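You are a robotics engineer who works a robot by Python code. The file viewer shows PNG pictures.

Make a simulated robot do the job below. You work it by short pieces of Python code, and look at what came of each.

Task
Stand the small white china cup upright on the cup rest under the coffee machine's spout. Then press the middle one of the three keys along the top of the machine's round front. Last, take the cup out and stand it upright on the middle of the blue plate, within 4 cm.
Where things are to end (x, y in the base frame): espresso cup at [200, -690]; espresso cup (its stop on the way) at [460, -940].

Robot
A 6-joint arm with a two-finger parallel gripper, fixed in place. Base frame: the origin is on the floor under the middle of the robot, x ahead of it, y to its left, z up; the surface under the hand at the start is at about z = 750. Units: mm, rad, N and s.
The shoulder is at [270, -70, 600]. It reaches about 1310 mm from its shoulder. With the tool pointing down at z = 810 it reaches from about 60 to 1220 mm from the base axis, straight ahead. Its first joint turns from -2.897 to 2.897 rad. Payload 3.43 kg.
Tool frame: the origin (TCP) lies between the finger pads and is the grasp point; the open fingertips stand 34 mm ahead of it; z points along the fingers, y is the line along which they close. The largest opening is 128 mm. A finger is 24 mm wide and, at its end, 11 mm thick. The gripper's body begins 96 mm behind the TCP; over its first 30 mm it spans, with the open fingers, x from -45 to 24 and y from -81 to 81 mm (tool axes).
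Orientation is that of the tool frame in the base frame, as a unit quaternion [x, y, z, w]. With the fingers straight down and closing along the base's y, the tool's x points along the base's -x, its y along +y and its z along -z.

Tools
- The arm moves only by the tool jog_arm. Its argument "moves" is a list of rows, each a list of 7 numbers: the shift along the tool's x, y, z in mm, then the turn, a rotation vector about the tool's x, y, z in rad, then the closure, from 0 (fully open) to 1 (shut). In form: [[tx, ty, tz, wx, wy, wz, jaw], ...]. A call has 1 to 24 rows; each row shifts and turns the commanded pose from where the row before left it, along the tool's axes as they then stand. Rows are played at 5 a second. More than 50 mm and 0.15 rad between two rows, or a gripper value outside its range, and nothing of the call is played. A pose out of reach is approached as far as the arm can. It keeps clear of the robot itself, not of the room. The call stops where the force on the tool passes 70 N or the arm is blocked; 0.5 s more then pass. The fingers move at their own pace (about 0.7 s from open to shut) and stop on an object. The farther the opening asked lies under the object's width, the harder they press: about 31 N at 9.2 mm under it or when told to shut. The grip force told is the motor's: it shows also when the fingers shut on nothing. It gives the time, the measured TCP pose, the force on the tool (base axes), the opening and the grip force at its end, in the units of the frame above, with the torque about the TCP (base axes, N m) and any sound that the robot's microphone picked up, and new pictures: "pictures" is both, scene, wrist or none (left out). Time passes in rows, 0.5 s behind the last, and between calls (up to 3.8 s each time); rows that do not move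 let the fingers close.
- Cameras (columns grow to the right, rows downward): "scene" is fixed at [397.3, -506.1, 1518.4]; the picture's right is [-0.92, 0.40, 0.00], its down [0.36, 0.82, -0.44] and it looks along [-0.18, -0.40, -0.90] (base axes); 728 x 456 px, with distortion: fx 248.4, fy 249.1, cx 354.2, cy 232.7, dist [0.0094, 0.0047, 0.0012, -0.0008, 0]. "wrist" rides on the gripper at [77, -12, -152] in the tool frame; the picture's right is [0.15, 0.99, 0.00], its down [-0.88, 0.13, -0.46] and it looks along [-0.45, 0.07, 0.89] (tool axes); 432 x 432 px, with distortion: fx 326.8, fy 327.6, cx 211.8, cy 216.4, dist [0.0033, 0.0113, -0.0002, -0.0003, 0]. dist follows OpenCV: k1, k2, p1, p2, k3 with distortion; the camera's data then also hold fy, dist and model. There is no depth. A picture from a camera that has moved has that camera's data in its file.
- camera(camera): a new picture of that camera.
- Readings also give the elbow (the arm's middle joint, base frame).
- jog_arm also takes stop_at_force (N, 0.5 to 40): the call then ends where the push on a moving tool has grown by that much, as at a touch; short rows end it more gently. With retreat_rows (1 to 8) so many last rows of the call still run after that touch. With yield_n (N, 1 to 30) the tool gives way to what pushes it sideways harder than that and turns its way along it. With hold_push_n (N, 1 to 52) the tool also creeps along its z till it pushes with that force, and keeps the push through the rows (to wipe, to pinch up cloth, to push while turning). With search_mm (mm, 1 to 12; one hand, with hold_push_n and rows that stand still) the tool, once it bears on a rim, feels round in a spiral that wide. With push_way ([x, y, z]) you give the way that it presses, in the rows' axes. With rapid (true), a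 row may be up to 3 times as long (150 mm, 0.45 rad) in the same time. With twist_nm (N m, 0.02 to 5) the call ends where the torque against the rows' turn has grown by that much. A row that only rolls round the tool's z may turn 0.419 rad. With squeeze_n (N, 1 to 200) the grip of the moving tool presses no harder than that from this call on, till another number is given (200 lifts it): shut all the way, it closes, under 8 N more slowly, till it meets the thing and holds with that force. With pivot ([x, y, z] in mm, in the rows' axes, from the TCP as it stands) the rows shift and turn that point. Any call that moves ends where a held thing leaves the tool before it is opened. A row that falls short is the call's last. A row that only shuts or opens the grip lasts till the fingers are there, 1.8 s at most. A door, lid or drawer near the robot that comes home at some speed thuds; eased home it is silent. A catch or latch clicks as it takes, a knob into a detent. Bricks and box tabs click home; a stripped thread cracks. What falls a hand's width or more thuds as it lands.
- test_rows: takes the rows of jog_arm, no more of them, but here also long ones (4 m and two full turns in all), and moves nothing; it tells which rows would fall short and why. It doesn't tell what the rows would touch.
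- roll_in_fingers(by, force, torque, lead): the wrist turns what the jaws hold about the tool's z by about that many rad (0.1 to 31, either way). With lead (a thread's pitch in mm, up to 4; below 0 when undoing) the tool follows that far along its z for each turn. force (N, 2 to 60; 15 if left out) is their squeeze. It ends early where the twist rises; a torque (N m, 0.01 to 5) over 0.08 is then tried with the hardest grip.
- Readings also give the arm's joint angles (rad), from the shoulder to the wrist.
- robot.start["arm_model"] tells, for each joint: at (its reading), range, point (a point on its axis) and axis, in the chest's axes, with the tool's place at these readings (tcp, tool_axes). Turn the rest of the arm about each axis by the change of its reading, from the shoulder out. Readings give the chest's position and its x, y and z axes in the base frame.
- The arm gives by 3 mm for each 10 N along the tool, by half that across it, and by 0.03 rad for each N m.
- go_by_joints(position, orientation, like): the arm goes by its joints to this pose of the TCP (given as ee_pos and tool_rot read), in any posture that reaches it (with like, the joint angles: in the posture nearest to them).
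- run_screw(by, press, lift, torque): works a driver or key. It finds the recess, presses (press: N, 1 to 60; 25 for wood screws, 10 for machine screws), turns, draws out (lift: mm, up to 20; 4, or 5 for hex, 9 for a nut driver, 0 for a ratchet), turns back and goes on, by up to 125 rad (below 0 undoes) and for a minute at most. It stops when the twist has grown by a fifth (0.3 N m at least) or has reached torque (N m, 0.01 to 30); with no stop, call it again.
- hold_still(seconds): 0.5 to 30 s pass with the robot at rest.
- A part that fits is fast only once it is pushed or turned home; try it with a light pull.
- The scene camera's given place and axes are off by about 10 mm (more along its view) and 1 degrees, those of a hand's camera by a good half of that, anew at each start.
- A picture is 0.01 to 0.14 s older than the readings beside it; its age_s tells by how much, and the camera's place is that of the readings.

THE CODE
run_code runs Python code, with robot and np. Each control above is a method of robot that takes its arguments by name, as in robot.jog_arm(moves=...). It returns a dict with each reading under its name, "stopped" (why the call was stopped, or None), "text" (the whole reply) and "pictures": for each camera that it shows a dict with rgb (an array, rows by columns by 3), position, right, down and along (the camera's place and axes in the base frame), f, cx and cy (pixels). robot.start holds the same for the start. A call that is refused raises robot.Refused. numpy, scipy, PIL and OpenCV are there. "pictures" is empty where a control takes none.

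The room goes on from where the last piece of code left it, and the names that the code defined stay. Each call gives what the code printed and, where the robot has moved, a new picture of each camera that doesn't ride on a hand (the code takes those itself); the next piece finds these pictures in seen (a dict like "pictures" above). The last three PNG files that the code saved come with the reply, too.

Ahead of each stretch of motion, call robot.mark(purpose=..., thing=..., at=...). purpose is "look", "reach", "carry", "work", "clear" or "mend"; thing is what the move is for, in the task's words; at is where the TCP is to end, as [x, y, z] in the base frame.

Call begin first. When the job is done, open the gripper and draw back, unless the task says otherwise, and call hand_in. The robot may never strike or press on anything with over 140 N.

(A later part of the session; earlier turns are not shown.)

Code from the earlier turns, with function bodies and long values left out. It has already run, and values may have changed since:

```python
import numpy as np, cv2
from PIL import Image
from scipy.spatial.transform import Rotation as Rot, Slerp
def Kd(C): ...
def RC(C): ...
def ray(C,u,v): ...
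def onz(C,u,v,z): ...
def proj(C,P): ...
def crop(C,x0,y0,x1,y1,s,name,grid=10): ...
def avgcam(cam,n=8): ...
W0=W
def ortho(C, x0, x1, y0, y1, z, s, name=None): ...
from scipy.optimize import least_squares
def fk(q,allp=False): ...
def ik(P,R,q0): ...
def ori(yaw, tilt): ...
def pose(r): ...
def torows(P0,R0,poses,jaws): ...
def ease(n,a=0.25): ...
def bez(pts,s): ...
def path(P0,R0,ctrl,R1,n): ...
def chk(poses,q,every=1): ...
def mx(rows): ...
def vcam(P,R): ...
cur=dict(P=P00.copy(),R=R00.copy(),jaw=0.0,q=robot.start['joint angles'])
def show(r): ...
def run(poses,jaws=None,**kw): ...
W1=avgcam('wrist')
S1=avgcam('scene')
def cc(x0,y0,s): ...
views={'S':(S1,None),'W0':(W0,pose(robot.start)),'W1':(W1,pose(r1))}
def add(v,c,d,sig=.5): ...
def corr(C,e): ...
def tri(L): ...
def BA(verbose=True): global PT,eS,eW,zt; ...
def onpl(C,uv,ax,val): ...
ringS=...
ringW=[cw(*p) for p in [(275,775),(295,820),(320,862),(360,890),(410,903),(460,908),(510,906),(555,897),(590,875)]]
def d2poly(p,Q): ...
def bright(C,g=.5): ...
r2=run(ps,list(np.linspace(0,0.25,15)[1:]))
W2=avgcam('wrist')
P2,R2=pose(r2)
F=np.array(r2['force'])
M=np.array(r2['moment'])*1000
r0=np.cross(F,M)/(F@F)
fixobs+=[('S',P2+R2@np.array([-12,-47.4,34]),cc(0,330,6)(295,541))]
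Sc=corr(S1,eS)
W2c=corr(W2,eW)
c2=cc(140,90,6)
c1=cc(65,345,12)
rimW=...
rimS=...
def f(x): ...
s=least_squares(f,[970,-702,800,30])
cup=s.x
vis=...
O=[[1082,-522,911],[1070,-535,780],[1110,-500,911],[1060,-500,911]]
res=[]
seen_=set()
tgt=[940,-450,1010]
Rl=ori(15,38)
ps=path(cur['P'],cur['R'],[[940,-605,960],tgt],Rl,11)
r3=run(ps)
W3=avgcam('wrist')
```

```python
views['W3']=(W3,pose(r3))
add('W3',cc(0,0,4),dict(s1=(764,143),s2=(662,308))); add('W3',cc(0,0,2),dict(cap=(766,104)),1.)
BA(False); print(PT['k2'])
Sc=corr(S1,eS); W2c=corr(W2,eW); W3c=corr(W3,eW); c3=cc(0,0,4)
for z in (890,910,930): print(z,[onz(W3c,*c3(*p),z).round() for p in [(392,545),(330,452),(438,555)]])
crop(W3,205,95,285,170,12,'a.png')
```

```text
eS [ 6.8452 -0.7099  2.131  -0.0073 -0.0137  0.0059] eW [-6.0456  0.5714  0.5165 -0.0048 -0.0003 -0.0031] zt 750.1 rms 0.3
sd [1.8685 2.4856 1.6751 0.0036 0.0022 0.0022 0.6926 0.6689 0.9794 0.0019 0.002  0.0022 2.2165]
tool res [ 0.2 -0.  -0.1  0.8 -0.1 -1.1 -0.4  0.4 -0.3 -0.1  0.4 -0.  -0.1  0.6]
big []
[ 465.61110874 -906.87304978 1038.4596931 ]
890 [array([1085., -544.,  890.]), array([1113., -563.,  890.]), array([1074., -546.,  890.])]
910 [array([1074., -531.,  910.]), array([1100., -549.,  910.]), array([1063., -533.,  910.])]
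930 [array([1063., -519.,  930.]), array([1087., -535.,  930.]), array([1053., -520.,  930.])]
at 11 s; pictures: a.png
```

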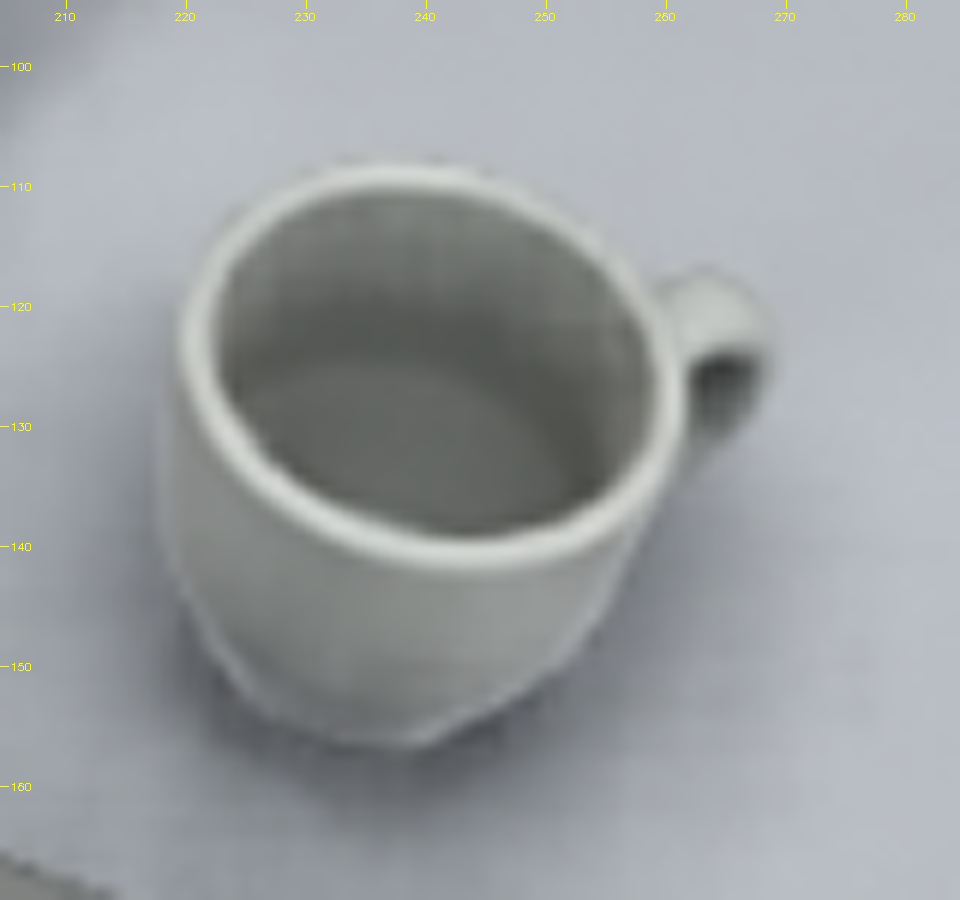

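```python
c4=cc(205,95,12)
rim3=[c4(*p) for p in [(178,345),(215,245),(290,185),(390,160),(510,180),(620,255),(686,390),(655,495),(570,555),(460,572),(330,537),(220,450)]]
def f(x): return [np.linalg.norm(onz(C,*p,x[2])[:2]-x[:2])-x[3] for C,L in ((W2c,rimW),(Sc,rimS),(W3c,rim3)) for p in L]
s=least_squares(f,[970,-702,800,30]); cup=s.x; print('cup',cup.round(1),s.fun.round(1))
h=tri([(W2c,c2(712,270)),(W3c,c4(710,315)),(Sc,c1(590,268))]); d=h[:2]-cup[:2]; print('handle top',h.round(1),np.linalg.norm(d),np.degrees(np.arctan2(d[0],-d[1])))
Rg=ori(0,35); G=np.array([cup[0],cup[1]+14,796.])
ps=path(cur['P'],cur['R'],[[945,-560,930],G+[0,45,55],G],Rg,16)
print(G,mx(torows(cur['P'],cur['R'],ps,[0]*16)))
for P,R in ps: print(P.round(),'body edge',(P+R@[-45,-81,-96]).round(),(P+R@[-45,-81,-200]).round(),'tip',(P+R@[-12,-59,34]).round())
```

```text
cup [ 963.8 -698.8  804.    30.7] [-0.2 -0.8 -0.9 -0.2 -0.2 -0.1 -0.4 -0.7 -0.8 -0.3  0.3 -0.1 -0.1  1.2  0.9 -0.3 -0.2  0.4  1.6  1.5  0.2 -0.   0.2 -0.3  0.   0.6  0.6 -0.4 -0.2  0.1 -0.  -0.2 -0.7
 -0.4]
handle top [ 934.8 -727.5  795.8] 40.850991658564595 -45.21640212133586
[ 963.81565773 -684.76111602  796.        ] (np.float64(31.3), np.float64(0.022))
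[ 940. -453. 1008.] body edge [ 992. -333. 1031.] [ 971. -254. 1095.] tip [1002. -457.  977.]
[ 941. -464. 1000.] body edge [ 993. -343. 1023.] [ 973. -264. 1087.] tip [1003. -468.  970.]
[ 942. -480.  988.] body edge [ 996. -361. 1011.] [ 977. -281. 1074.] tip [1004. -485.  957.]
[ 944. -502.  970.] body edge [1000. -384.  993.] [ 982. -303. 1056.] tip [1005. -509.  940.]
[ 946. -527.  951.] body edge [1005. -409.  973.] [ 989. -328. 1036.] tip [1008. -535.  920.]
[ 948. -550.  931.] body edge [1010. -434.  953.] [ 996. -352. 1015.] tip [1010. -559.  901.]
[ 951. -571.  912.] body edge [1015. -456.  933.] [1003. -374.  996.] tip [1012. -582.  882.]
[ 954. -592.  894.] body edge [1021. -478.  914.] [1010. -395.  976.] tip [1015. -604.  864.]
[ 956. -611.  876.] body edge [1026. -499.  896.] [1017. -415.  957.] tip [1017. -625.  846.]
[ 959. -628.  858.] body edge [1030. -518.  878.] [1023. -434.  939.] tip [1019. -644.  828.]
[ 961. -645.  841.] body edge [1035. -535.  861.] [1029. -451.  922.] tip [1021. -661.  812.]
[ 962. -659.  825.] body edge [1039. -552.  844.] [1035. -467.  905.] tip [1022. -678.  796.]
[ 963. -671.  812.] body edge [1042. -565.  831.] [1040. -480.  891.] tip [1023. -691.  783.]
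[ 964. -679.  803.] body edge [1044. -574.  821.] [1043. -489.  881.] tip [1023. -699.  774.]
[ 964. -683.  798.] body edge [1045. -579.  816.] [1044. -494.  876.] tip [1023. -704.  768.]
[ 964. -685.  796.] body edge [1045. -580.  814.] [1045. -495.  874.] tip [1023. -706.  767.]
at 11 s; pictures: none, as the robot has not moved
```

```python
robot.mark(purpose='reach',thing='small white china cup',at=G.tolist())
r4=run(ps)
W4=avgcam('wrist'); S4=avgcam('scene'); crop(W4,0,0,432,432,2,'a.png',50); crop(S4,40,340,180,456,7,'b.png')
```

```text
time_s: 14.9
ee_pos: [961.5, -683.7, 797.3]
tool_rot: [0.628, -0.625, 0.328, 0.328]
force: [0.1, 0.1, -0.2]
moment: [-0.03, 0.0, 0.02]
width: 94.8
grip_force: 0.0
joint angles: [0.531, 0.529, 0.0, 1.398, -1.07, 0.939, -1.552]
elbow: [551.3, -234.4, 1070.3]
joints allow a turn about the tool's z of: [4.538, -1.396]
chest position: [270.9, -1.6, 598.2]
chest axes: [[1.0, 0.0, -0.002], [0.0, 1.0, 0.0021], [0.002, -0.0021, 1.0]]
miss [-2.3  1.1  1.3] [-0.0047  0.002   0.0038]
at 15 s; pictures: scene, a.png, b.png
```

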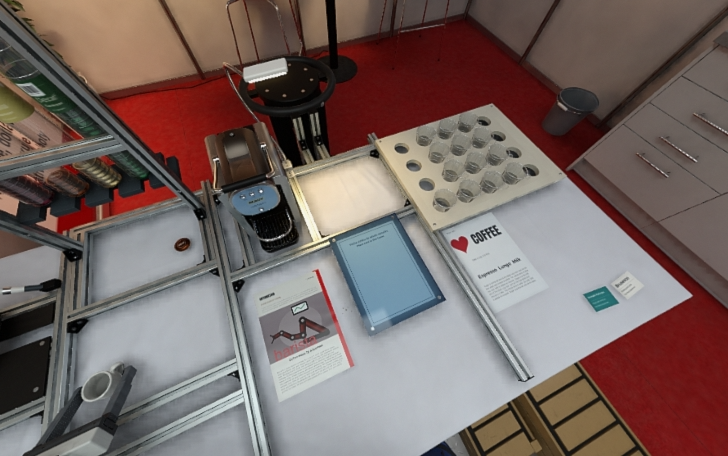

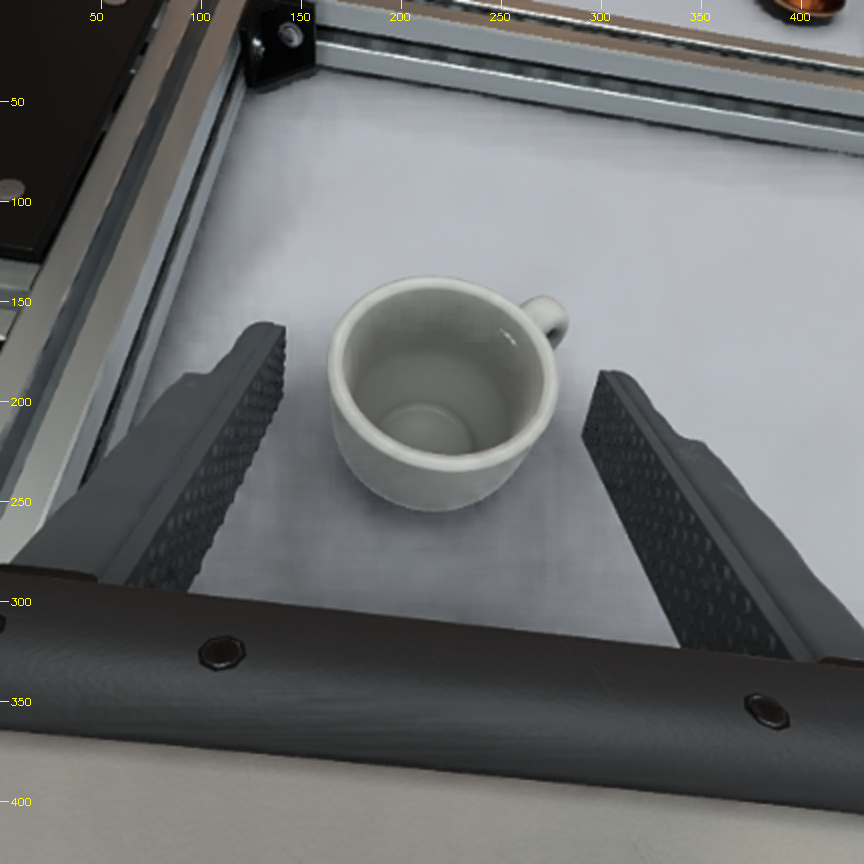

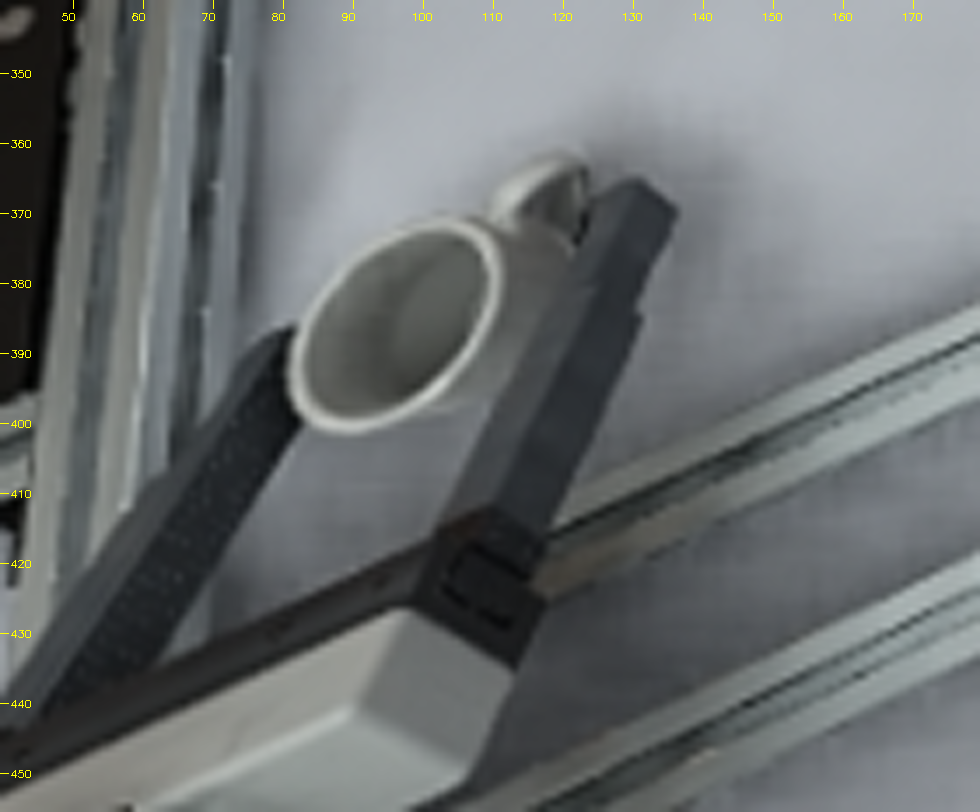

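```python
W4c=corr(W4,eW); c5=cc(0,0,2)
rim4=[c5(*p) for p in [(328,365),(360,301),(432,276),(515,303),(559,385),(528,446),(448,472),(362,440)]]
s=least_squares(lambda x:[np.linalg.norm(onz(W4c,*p,804)[:2]-x[:2])-x[2] for p in rim4],[964,-699,30]); print(s.x,s.fun.round(1))
dx=float(np.clip(s.x[0]-r4['ee_pos'][0],-3,3))
G2=G+[dx,0,0]
robot.mark(purpose='reach',thing='small white china cup',at=G2.tolist())
r5=run([(G2,Rg)]*2,[0.4,1.0],squeeze_n=22)
W5=avgcam('wrist'); S5=avgcam('scene'); crop(W5,0,0,432,432,2,'a.png',50); crop(S5,40,340,180,456,7,'b.png')
```

```text
[ 963.76832479 -699.58322385   30.43144698] [-0.1 -0.3  0.1  0.2  0.1 -0.3 -0.1  0.5]
time_s: 16.4
ee_pos: [965.0, -683.2, 797.8]
tool_rot: [0.629, -0.625, 0.327, 0.327]
force: [0.2, -0.8, 2.8]
moment: [-0.09, -0.04, -0.03]
width: 60.4
grip_force: 20.8
joint angles: [0.529, 0.532, 0.0, 1.386, -1.061, 0.946, -1.562]
elbow: [552.3, -236.0, 1067.5]
joints allow a turn about the tool's z of: [4.538, -1.396]
chest position: [270.8, -1.6, 598.2]
chest axes: [[1.0, 0.0, -0.0019], [0.0, 1.0, 0.002], [0.0019, -0.002, 1.0]]
miss [-1.1  1.6  1.8] [-0.0015  0.0026  0.005 ]
at 16 s; pictures: scene, a.png, b.png
```

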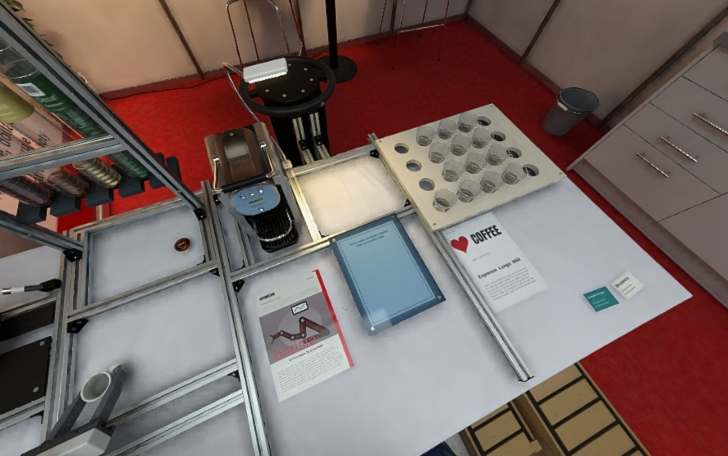

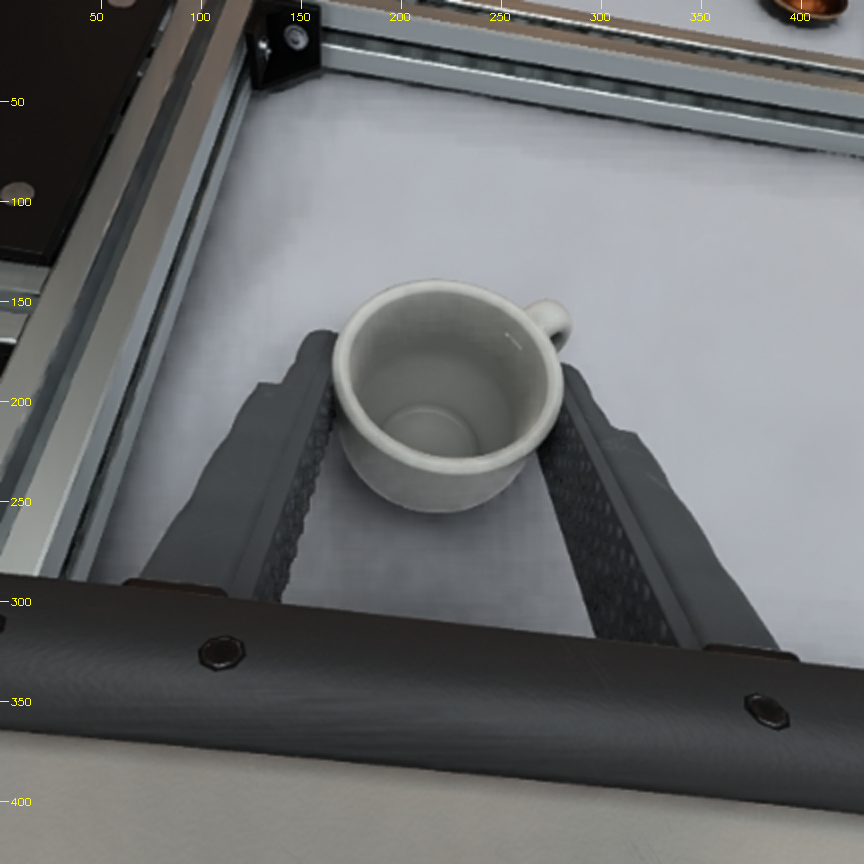

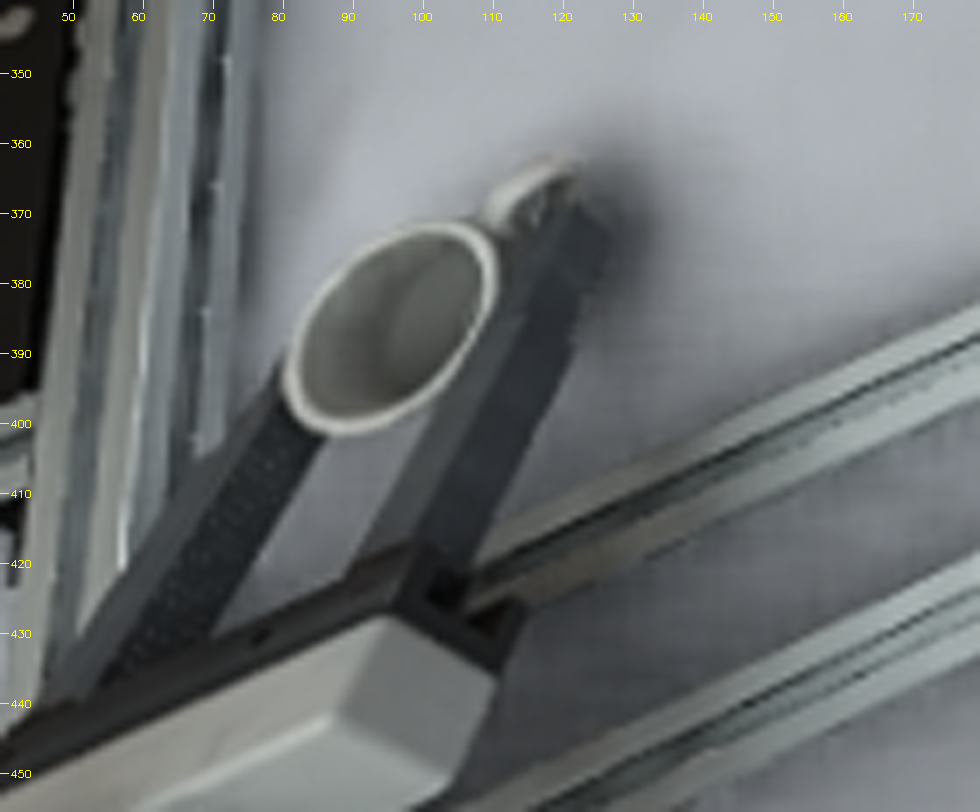

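```python
P5,R5=pose(r5)
tgt=np.array([465,-810,903.])
ps=path(cur['P'],cur['R'],[G2+[-10,0,130],[750,-700,920],[470,-720,910],tgt],Rg,22)
print(mx(torows(cur['P'],cur['R'],ps,[1]*22))); chk(ps,cur['q'],3)
robot.mark(purpose='carry',thing='small white china cup',at=tgt.tolist())
r6=run(ps)
W6=avgcam('wrist'); S6=avgcam('scene'); crop(W6,0,0,432,432,2,'a.png',50); crop(bright(W6,.45),110,0,350,200,5,'b.png'); crop(S6,190,170,330,330,6,'c.png')
```

```text
(np.float64(45.2), np.float64(0.0))
0 [ 966. -685.  799.] [ 0.53  0.54  0.    1.38 -1.06  0.95 -1.56] 0.0 elbow [ 557. -239. 1067.] wrist [ 966. -479.  943.]
3 [ 954. -685.  836.] [ 0.54  0.51 -0.    1.36 -1.02  0.97 -1.62] 0.0 elbow [ 542. -234. 1078.] wrist [ 954. -480.  980.]
6 [ 887. -690.  884.] [ 0.59  0.39 -0.    1.44 -1.    0.94 -1.69] 0.0 elbow [ 486. -216. 1111.] wrist [ 887. -485. 1028.]
9 [ 771. -702.  907.] [ 0.7   0.24 -0.    1.62 -1.    0.84 -1.74] 0.0 elbow [ 405. -185. 1146.] wrist [ 771. -496. 1051.]
12 [ 638. -721.  912.] [ 0.88  0.1  -0.    1.79 -0.98  0.68 -1.84] 0.0 elbow [ 334. -148. 1165.] wrist [ 638. -516. 1056.]
15 [ 523. -753.  909.] [ 1.08  0.04  0.    1.87 -0.9   0.51 -2.01] 0.0 elbow [ 300. -128. 1170.] wrist [ 523. -548. 1053.]
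18 [ 470. -793.  904.] [ 1.2   0.06 -0.    1.85 -0.8   0.42 -2.17] 0.0 elbow [ 298. -145. 1168.] wrist [ 470. -588. 1048.]
21 [ 465. -810.  903.] [ 1.22  0.09  0.    1.82 -0.78  0.41 -2.2 ] 0.0 elbow [ 302. -158. 1166.] wrist [ 465. -604. 1047.]
time_s: 21.3
ee_pos: [464.2, -808.8, 904.9]
tool_rot: [0.629, -0.626, 0.325, 0.326]
force: [-0.7, 0.3, -1.0]
moment: [0.0, 0.01, 0.02]
width: 60.4
grip_force: 20.5
joint angles: [1.223, 0.079, 0.0, 1.822, -0.759, 0.417, -2.225]
elbow: [302.1, -154.8, 1169.2]
joints allow a turn about the tool's z of: [5.236, -0.698]
chest position: [270.5, -1.7, 598.3]
chest axes: [[1.0, -0.0001, -0.0013], [0.0001, 1.0, 0.0021], [0.0013, -0.0021, 1.0]]
miss [-0.8  1.2  1.9] [0.0029 0.0032 0.0031]
at 21 s; pictures: scene, a.png, b.png, c.png
```

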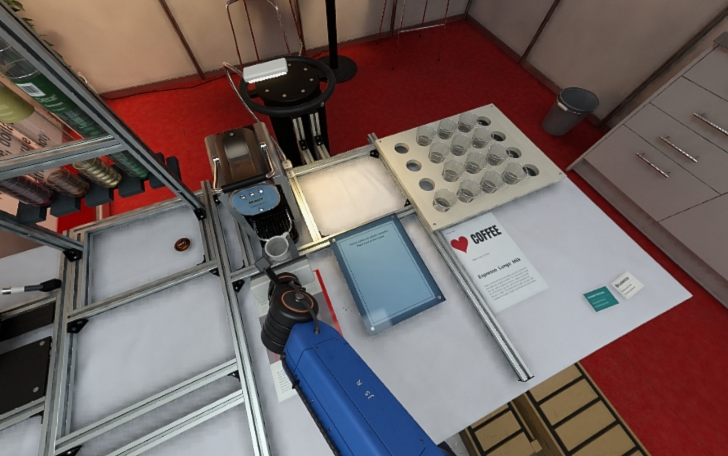

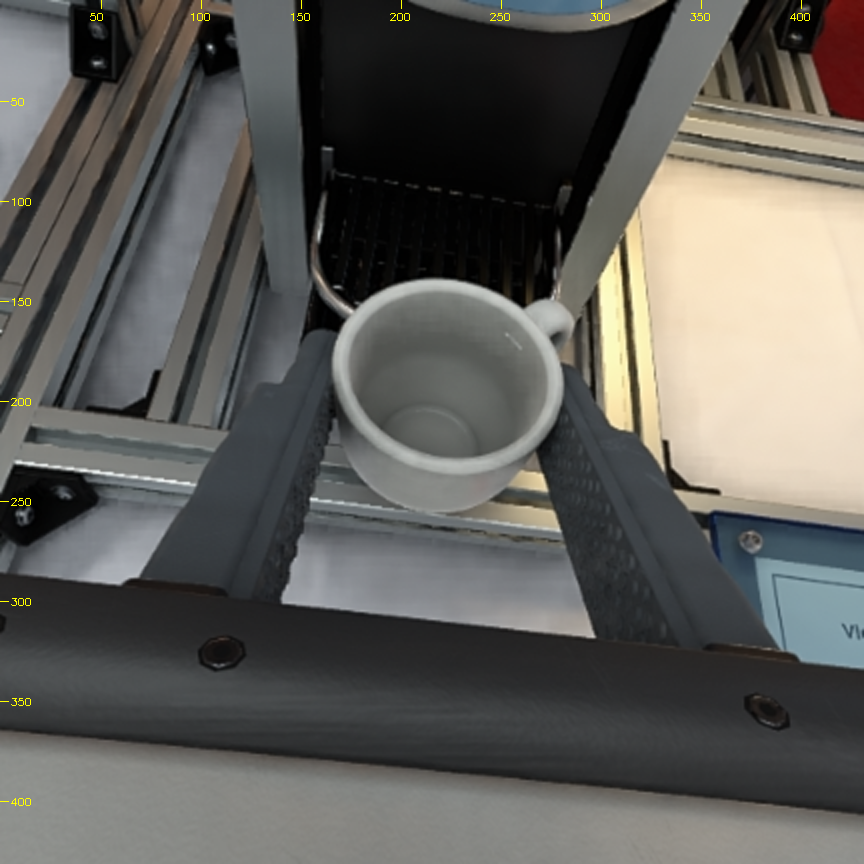

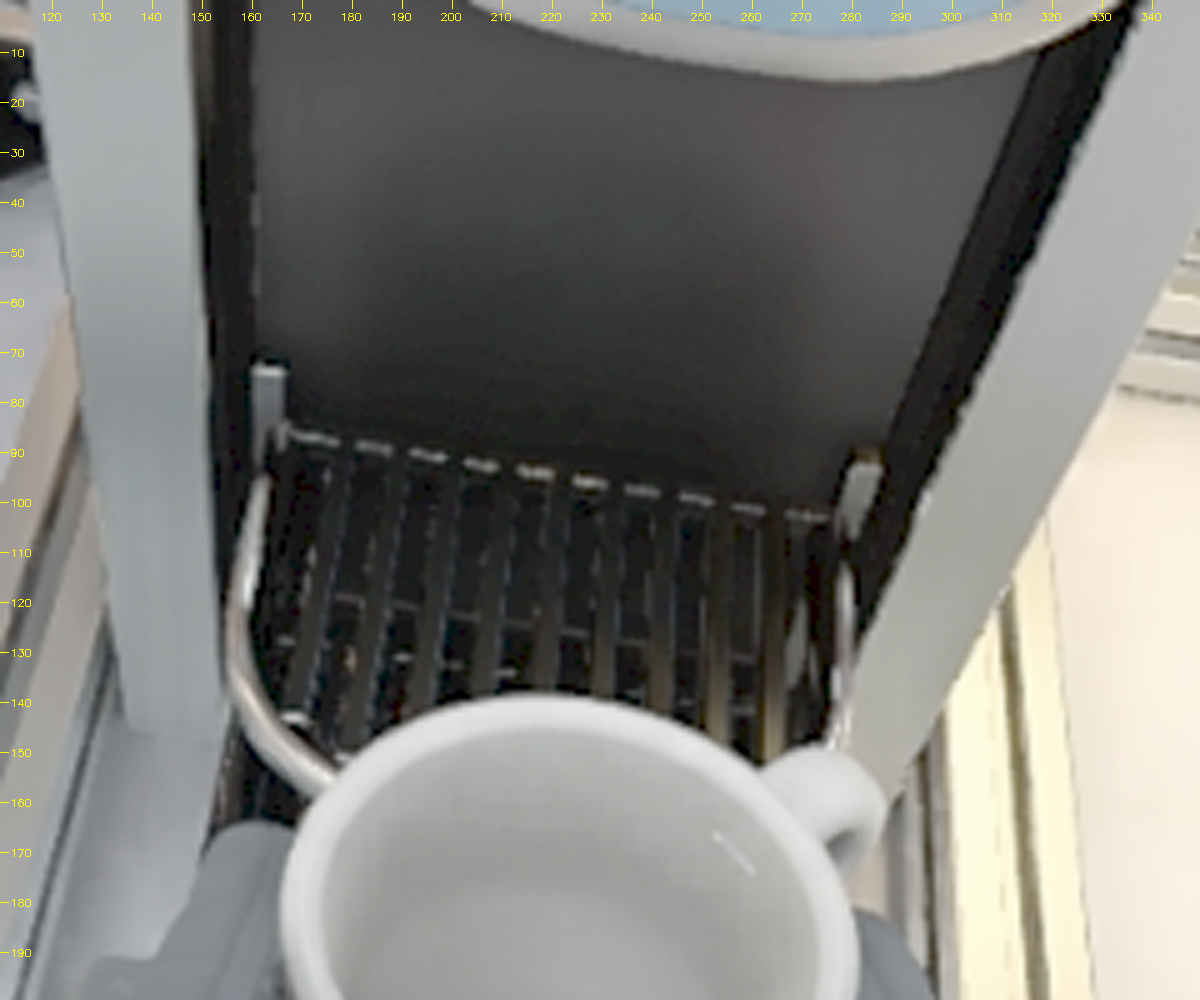

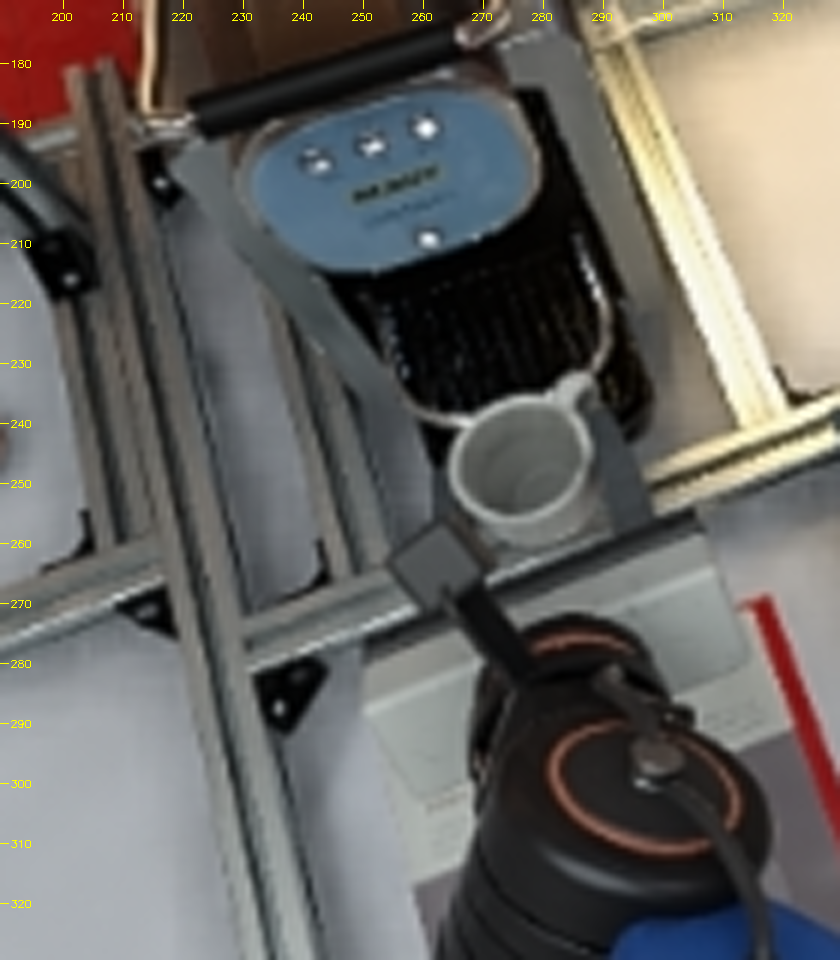

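```python
views['W6']=(W6,pose(r6))
add('W6',cc(0,0,2),dict(b1=(99,62),b2=(62,493),b3=(24,516),sTL=(751,540),plTL=(711,512)),1.0)
BA(False); print({k:PT[k].round(1) for k in ('k1','k2','k3','k4','rdy','plTL','plTR','sTL','iTR')})
Sc=corr(S1,eS); W1c=corr(W1,eW); W6c=corr(W6,eW); c6=cc(110,0,5)
ring6=[c6(*p) for p in [(260,485),(250,560),(238,630),(245,690),(272,738),(325,778)]]
for z in (828,831,834,837,840,843):
    A=np.array([onz(Sc,*p,z)[:2] for p in ringS]); B=np.array([onz(W1c,*p,z)[:2] for p in ringW]); C_=np.array([onz(W6c,*p,z)[:2] for p in ring6])
    print(z,np.mean([d2poly(b,A) for b in B[2:]]).round(1),np.mean([d2poly(b,B) for b in C_[1:]]).round(1))
for n,p in dict(backL=(300,437),backR=(820,517),ringL=(250,560),ringR=(846,600),hingeL=(268,450),hingeR=(850,535)).items(): print(n,onz(W6c,*c6(*p),835).round(1))
print('wing foot',onz(W6c,*c6(128,727),751).round(),onz(W6c,*c6(222,742),751).round())
print('face low',onpl(W6c,c6(790,78),1,-910))
Image.fromarray(np.hstack([ortho(bright(W6c),370,570,-1060,-850,835,3.5),ortho(bright(W1c),370,570,-1060,-850,835,3.5)])).save('a.png')
S6c=corr(S6,eS); cS=cc(190,170,6)
print('cam housing',[onz(S6c,*cS(*p),1065).round() for p in [(440,517),(387,560),(495,570),(435,615)]],W6c['position'])
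```

```text
eS [ 7.839  -0.3599  1.1084 -0.0108 -0.0123  0.0067] eW [-5.3104  1.005   0.1414 -0.0066  0.0029 -0.0027] zt 747.5 rms 0.35
sd [1.6457 2.4555 1.2509 0.003  0.002  0.0019 0.5987 0.5612 0.8476 0.0012 0.0015 0.002  1.6334]
tool res [ 0.2 -0.   0.   0.7 -0.2 -1.2 -0.5  0.4 -0.3 -0.1  0.3  0.  -0.1  0.9]
big []
{'k1': array([ 486.1, -909.8, 1038.1]), 'k2': array([ 465.6, -909.2, 1038.2]), 'k3': array([ 444.6, -909. , 1038.4]), 'k4': array([ 465.7, -909.5,  970.7]), 'rdy': array([ 465.5, -910.6, 1008.3]), 'plTL': array([ 319.3, -855.3,  778.9]), 'plTR': array([  72.1, -854.6,  782.3]), 'sTL': array([ 306.2, -839.9,  788.7]), 'iTR': array([  88.3, -835. ,  775. ])}
828 3.1 4.9
831 1.4 2.9
834 0.4 0.8
837 2.1 1.3
840 3.8 3.3
843 5.7 5.4
backL [ 515.2 -978.2  835. ]
backR [ 414.8 -979.   835. ]
ringL [ 519.4 -945.4  835. ]
ringR [ 409.9 -958.3  835. ]
hingeL [ 520.5 -973.5  835. ]
hingeR [ 408.9 -975.4  835. ]
wing foot [ 553. -972.  751.] [ 532. -971.  751.]
face low [ 453.00994908 -910.          952.6593076 ]
cam housing [array([ 475., -734., 1065.]), array([ 494., -727., 1065.]), array([ 463., -710., 1065.]), array([ 484., -703., 1065.])] [ 480.30478259 -728.42774594 1054.15400455]
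at 21 s; pictures: a.png
```

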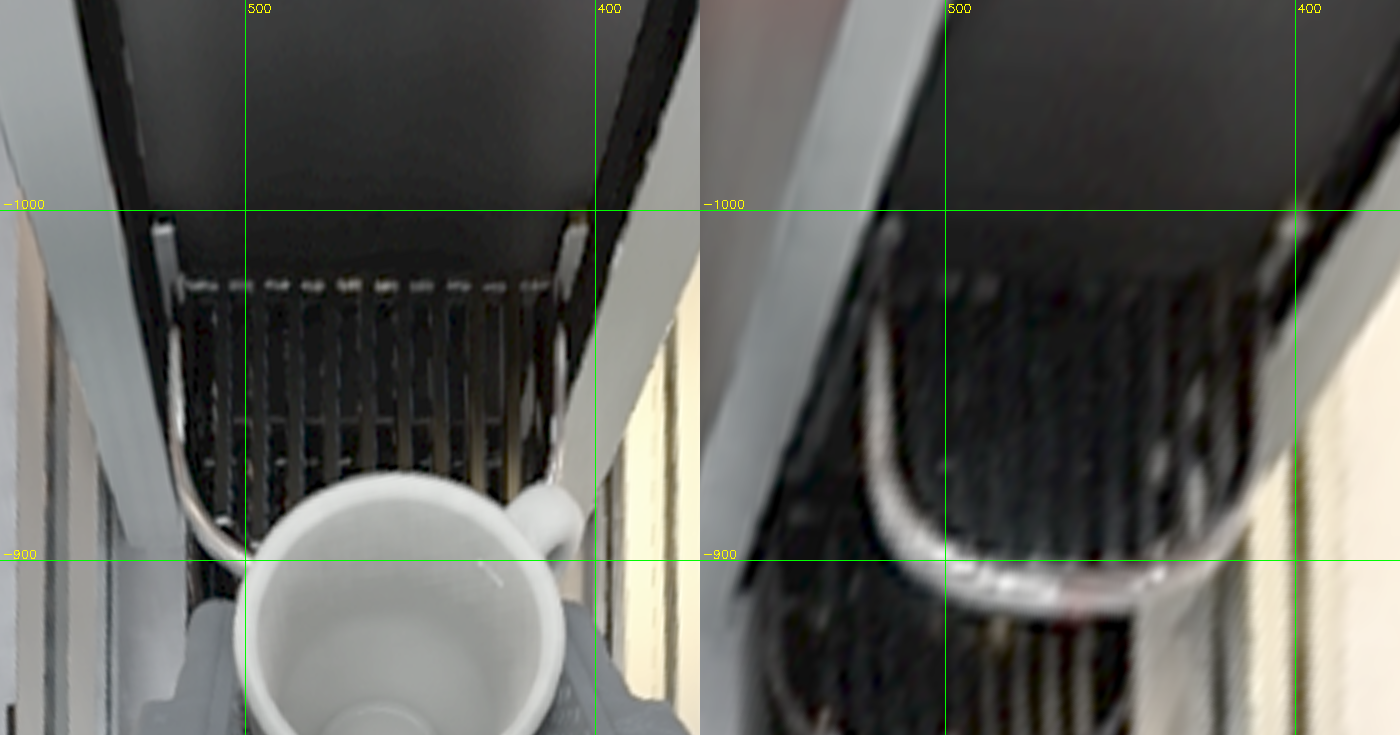

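```python
A=np.array([465.3,-921,893.])
robot.mark(purpose='carry',thing='small white china cup',at=[465,-921,885])
r7=run(path(cur['P'],cur['R'],[[465.3,-900,901],A],Rg,7),pictures='wrist')
if not r7['stopped'] and np.linalg.norm(np.array(r7['force'])-[0,0,-1])<3:
    r8=run([(A-[0,0,2*i],Rg) for i in range(1,9)],stop_at_force=3)
W8=avgcam('wrist'); S8=avgcam('scene'); crop(bright(W8,.7),0,0,432,432,2,'a.png',50); crop(S8,190,150,330,310,6,'c.png')
```

```text
time_s: 23.0
ee_pos: [464.6, -920.5, 896.3]
tool_rot: [0.627, -0.626, 0.328, 0.328]
force: [0.6, -0.2, -0.9]
moment: [0.01, 0.0, 0.0]
width: 60.4
grip_force: 20.7
joint angles: [1.279, 0.26, 0.0, 1.607, -0.641, 0.403, -2.372]
elbow: [325.6, -254.9, 1140.4]
joints allow a turn about the tool's z of: [5.411, -0.524]
chest position: [270.9, -0.2, 598.8]
chest axes: [[1.0, 0.0, -0.0013], [0.0, 1.0, 0.0027], [0.0013, -0.0027, 1.0]]
miss [-0.7  0.5  3.3] [-0.0047  0.0007  0.0013]
time_s: 24.6
ee_pos: [464.0, -918.5, 890.5]
tool_rot: [0.627, -0.625, 0.328, 0.328]
force: [0.8, 0.2, 1.8]
moment: [0.01, -0.02, 0.02]
width: 60.4
grip_force: 20.4
joint angles: [1.279, 0.262, 0.0, 1.618, -0.658, 0.393, -2.354]
elbow: [325.1, -254.2, 1139.1]
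joints allow a turn about the tool's z of: [5.411, -0.698]
chest position: [270.9, -0.1, 598.9]
chest axes: [[1.0, 0.0, -0.0013], [0.0, 1.0, 0.0025], [0.0013, -0.0025, 1.0]]
stopped in row 5: the force on the tool changed by as much as was asked; the commanded pose now lies on the row's line, as far along as the tool got
miss [-1.3  2.5 13.5] [-0.0053  0.0013  0.0025]
at 25 s; pictures: scene, a.png, c.png
```

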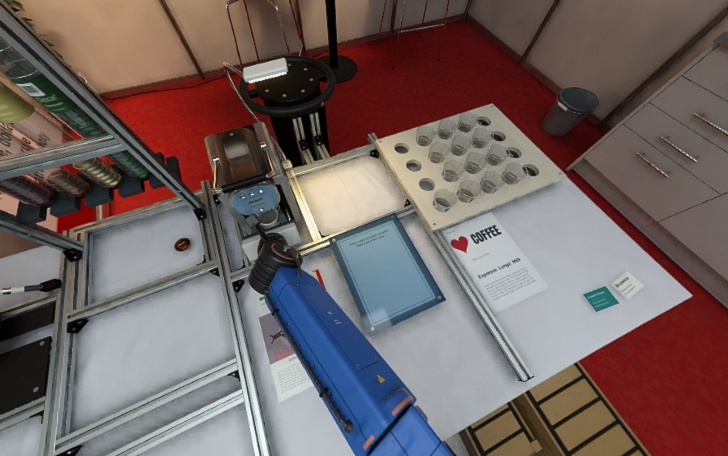

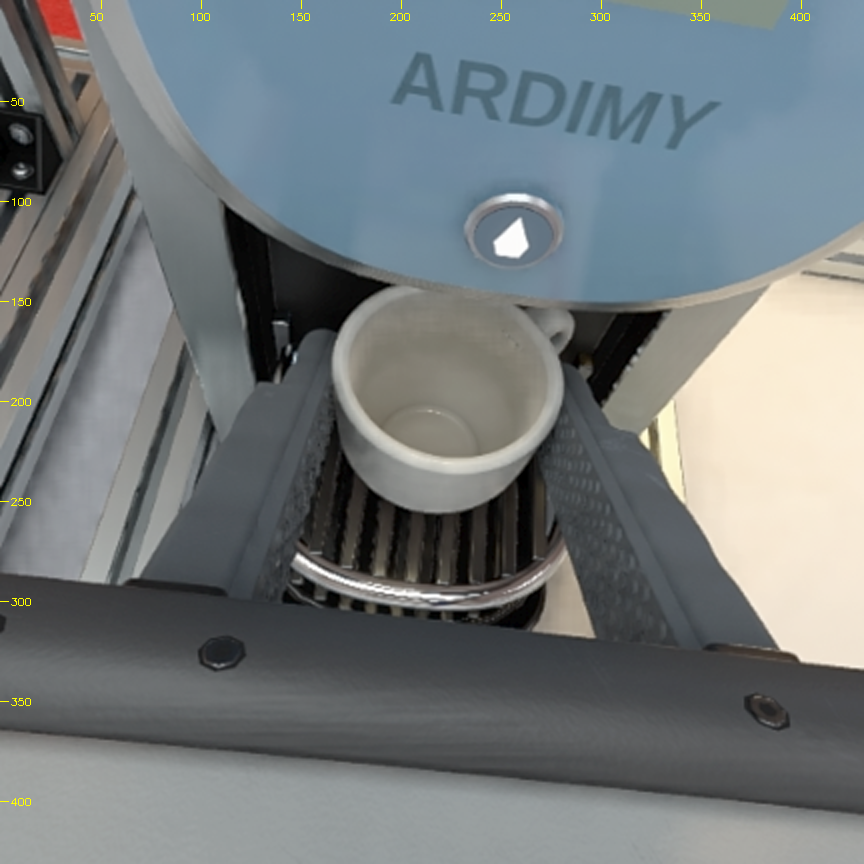

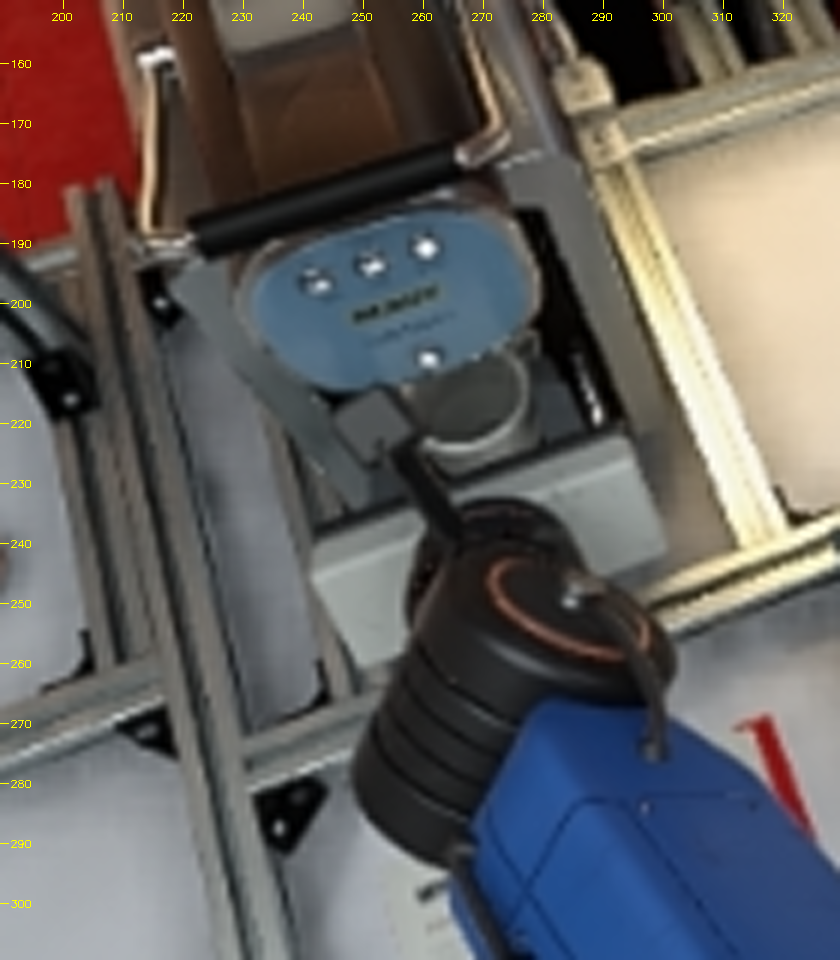

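```python
cur.update(P=np.array([465.3,-921,887.]),R=Rg)
views['W8']=(W8,pose(r8))
add('W8',cc(0,0,2),dict(k4=(513,235),b1=(22,171)),1.2)
BA(False); print({k:PT[k].round(1) for k in ('k1','k2','k3','k4','rdy')})
W8c=corr(W8,eW); y4=PT['k4'][1]
print('key width',onpl(W8c,c5(465,228),1,y4),onpl(W8c,c5(564,234),1,y4))
rim8=[c5(*p) for p in [(333,368),(364,304),(563,388),(532,448),(450,474),(366,442)]]
s=least_squares(lambda x:[np.linalg.norm(onz(W8c,*p,896.7)[:2]-x[:2])-x[2] for p in rim8],[464,-935,30]); print('cup',s.x)
crop(W8,220,85,300,150,10,'a.png'); crop(W4,85,150,165,220,10,'b.png'); crop(W4,280,170,360,240,10,'c.png')
```

```text
eS [ 8.4791 -1.3017  0.6548 -0.0103 -0.0119  0.007 ] eW [-5.5465  1.2471 -0.1759 -0.0074  0.0023 -0.0026] zt 747.5 rms 0.37
sd [1.5738 2.372  1.1934 0.0029 0.002  0.0018 0.5516 0.5115 0.8037 0.001  0.0013 0.0018 1.6168]
tool res [ 0.5 -0.1  0.3  0.7 -0.3 -1.2 -0.5  0.4 -0.2 -0.   0.4  0.1  0.2  0.8]
big []
{'k1': array([ 485.8, -910.4, 1038.3]), 'k2': array([ 465.3, -909.8, 1038.4]), 'k3': array([ 444.2, -909.5, 1038.6]), 'k4': array([ 464.7, -911.1,  970.6]), 'rdy': array([ 465.1, -911.1, 1008.5])}
key width [ 471.80023075 -911.11151495  970.71271897] [ 457.43642454 -911.11151495  972.42115155]
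cup [ 464.70394159 -937.02957421   30.70895484]
at 25 s; pictures: a.png, b.png, c.png
```

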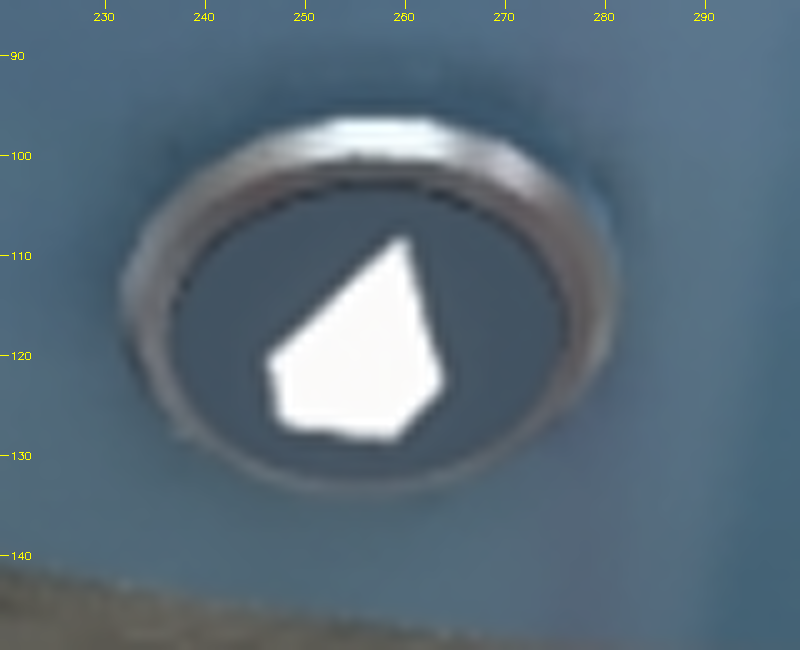

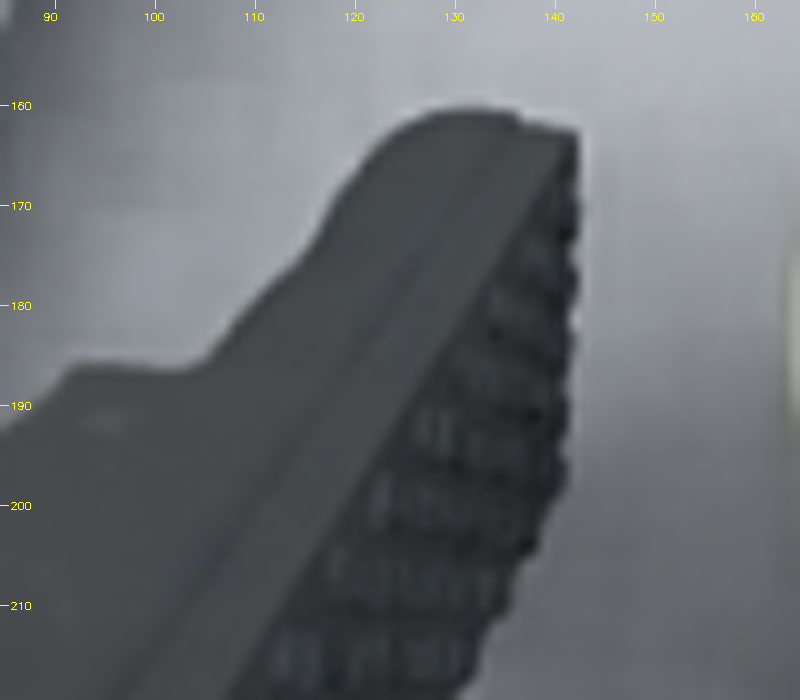

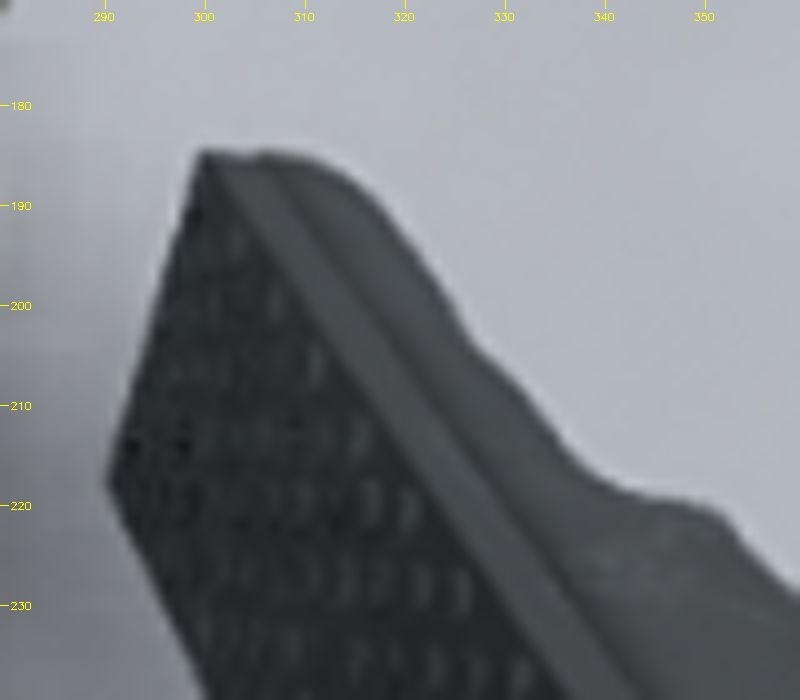

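```python
Rk=ori(-15,35); tipT=np.array([12,-6.5,34.]); K=np.array([465.,-909.5,1038.3])
Kpre=K+[0,22,-2]-Rk@tipT; print(Kpre)
B=cur['P'].copy()
ps=path(B,Rg,[B+[0,95,5],[465,-815,950],Kpre+[0,25,0],Kpre],Rg,16)
sl=Slerp([0,1],Rot.from_matrix([Rg,Rk])); w=np.r_[np.zeros(5),ease(11)]
ps=[(P,sl(min(x,1)).as_matrix()) for (P,_),x in zip(ps,w)]
jaws=[0.3]*7+list(np.linspace(.3,1,8)[1:])+[1,1]
for (P,R),j in zip(ps,jaws): print(P.round(),(P+R@tipT).round(),round(j,2))
robot.mark(purpose='clear',thing='small white china cup',at=ps[5][0].tolist())
r9=run([(B,Rg)],[0.3],pictures='wrist')
crop(bright(r9['pictures']['wrist'],.7),0,0,432,432,2,'c.png',50)
if r9['width']>80 and not r9['stopped']:
    robot.mark(purpose='reach',thing='middle key of the coffee machine',at=Kpre.tolist())
    r10=run(ps,jaws)
    W10=avgcam('wrist'); S10=avgcam('scene'); crop(W10,0,0,432,432,2,'a.png',50); crop(W10,150,110,300,220,7,'b.png')
```

```text
[ 467.71132529 -852.26712477 1045.9717743 ]
[ 465. -917.  887.] [ 472. -952.  878.] 0.3
[ 465. -906.  888.] [ 472. -941.  879.] 0.3
[ 465. -890.  892.] [ 472. -924.  882.] 0.3
[ 465. -871.  899.] [ 472. -905.  889.] 0.3
[ 465. -854.  910.] [ 472. -889.  901.] 0.3
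[ 465. -842.  925.] [ 472. -877.  916.] 0.3
[ 466. -834.  943.] [ 471. -869.  933.] 0.3
[ 466. -830.  962.] [ 471. -865.  952.] 0.4
[ 466. -828.  981.] [ 470. -864.  972.] 0.5
[ 467. -830. 1000.] [ 469. -865.  991.] 0.6
[ 467. -833. 1018.] [ 468. -868. 1008.] 0.7
[ 467. -838. 1032.] [ 468. -873. 1023.] 0.8
[ 468. -844. 1041.] [ 467. -879. 1032.] 0.9
[ 468. -848. 1045.] [ 466. -884. 1035.] 1.0
[ 468. -851. 1046.] [ 465. -886. 1036.] 1
[ 468. -852. 1046.] [ 465. -888. 1036.] 1
time_s: 25.3
ee_pos: [463.7, -920.2, 889.1]
tool_rot: [0.628, -0.625, 0.328, 0.328]
force: [-0.3, -0.3, -0.1]
mean force: [0.36, -0.37, 1.03]
moment: [0.01, 0.02, -0.03]
width: 89.3
grip_force: 0.1
joint angles: [1.279, 0.26, 0.0, 1.618, -0.66, 0.393, -2.353]
elbow: [325.1, -254.2, 1139.1]
joints allow a turn about the tool's z of: [5.411, -0.698]
chest position: [270.9, -0.1, 598.8]
chest axes: [[1.0, 0.0, -0.0013], [0.0, 1.0, 0.0026], [0.0013, -0.0026, 1.0]]
miss [-1.6  0.8  2.1] [-0.0047  0.002   0.0038]
time_s: 29.0
ee_pos: [467.5, -850.8, 1049.8]
tool_rot: [-0.542, 0.703, -0.281, -0.365]
force: [-0.9, -0.6, 0.9]
moment: [0.0, 0.02, -0.05]
width: 19.1
grip_force: 0.1
joint angles: [1.168, 0.175, 0.0, 1.403, -0.724, 0.864, -2.197]
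elbow: [324.8, -200.4, 1154.9]
joints allow a turn about the tool's z of: [5.061, -0.698]
chest position: [270.9, 0.1, 598.8]
chest axes: [[1.0, 0.0, -0.0013], [0.0, 1.0, 0.0023], [0.0013, -0.0023, 1.0]]
miss [-0.2  1.5  3.8] [ 0.0026 -0.0001  0.0043]
at 29 s; pictures: scene, c.png, a.png, b.png
```

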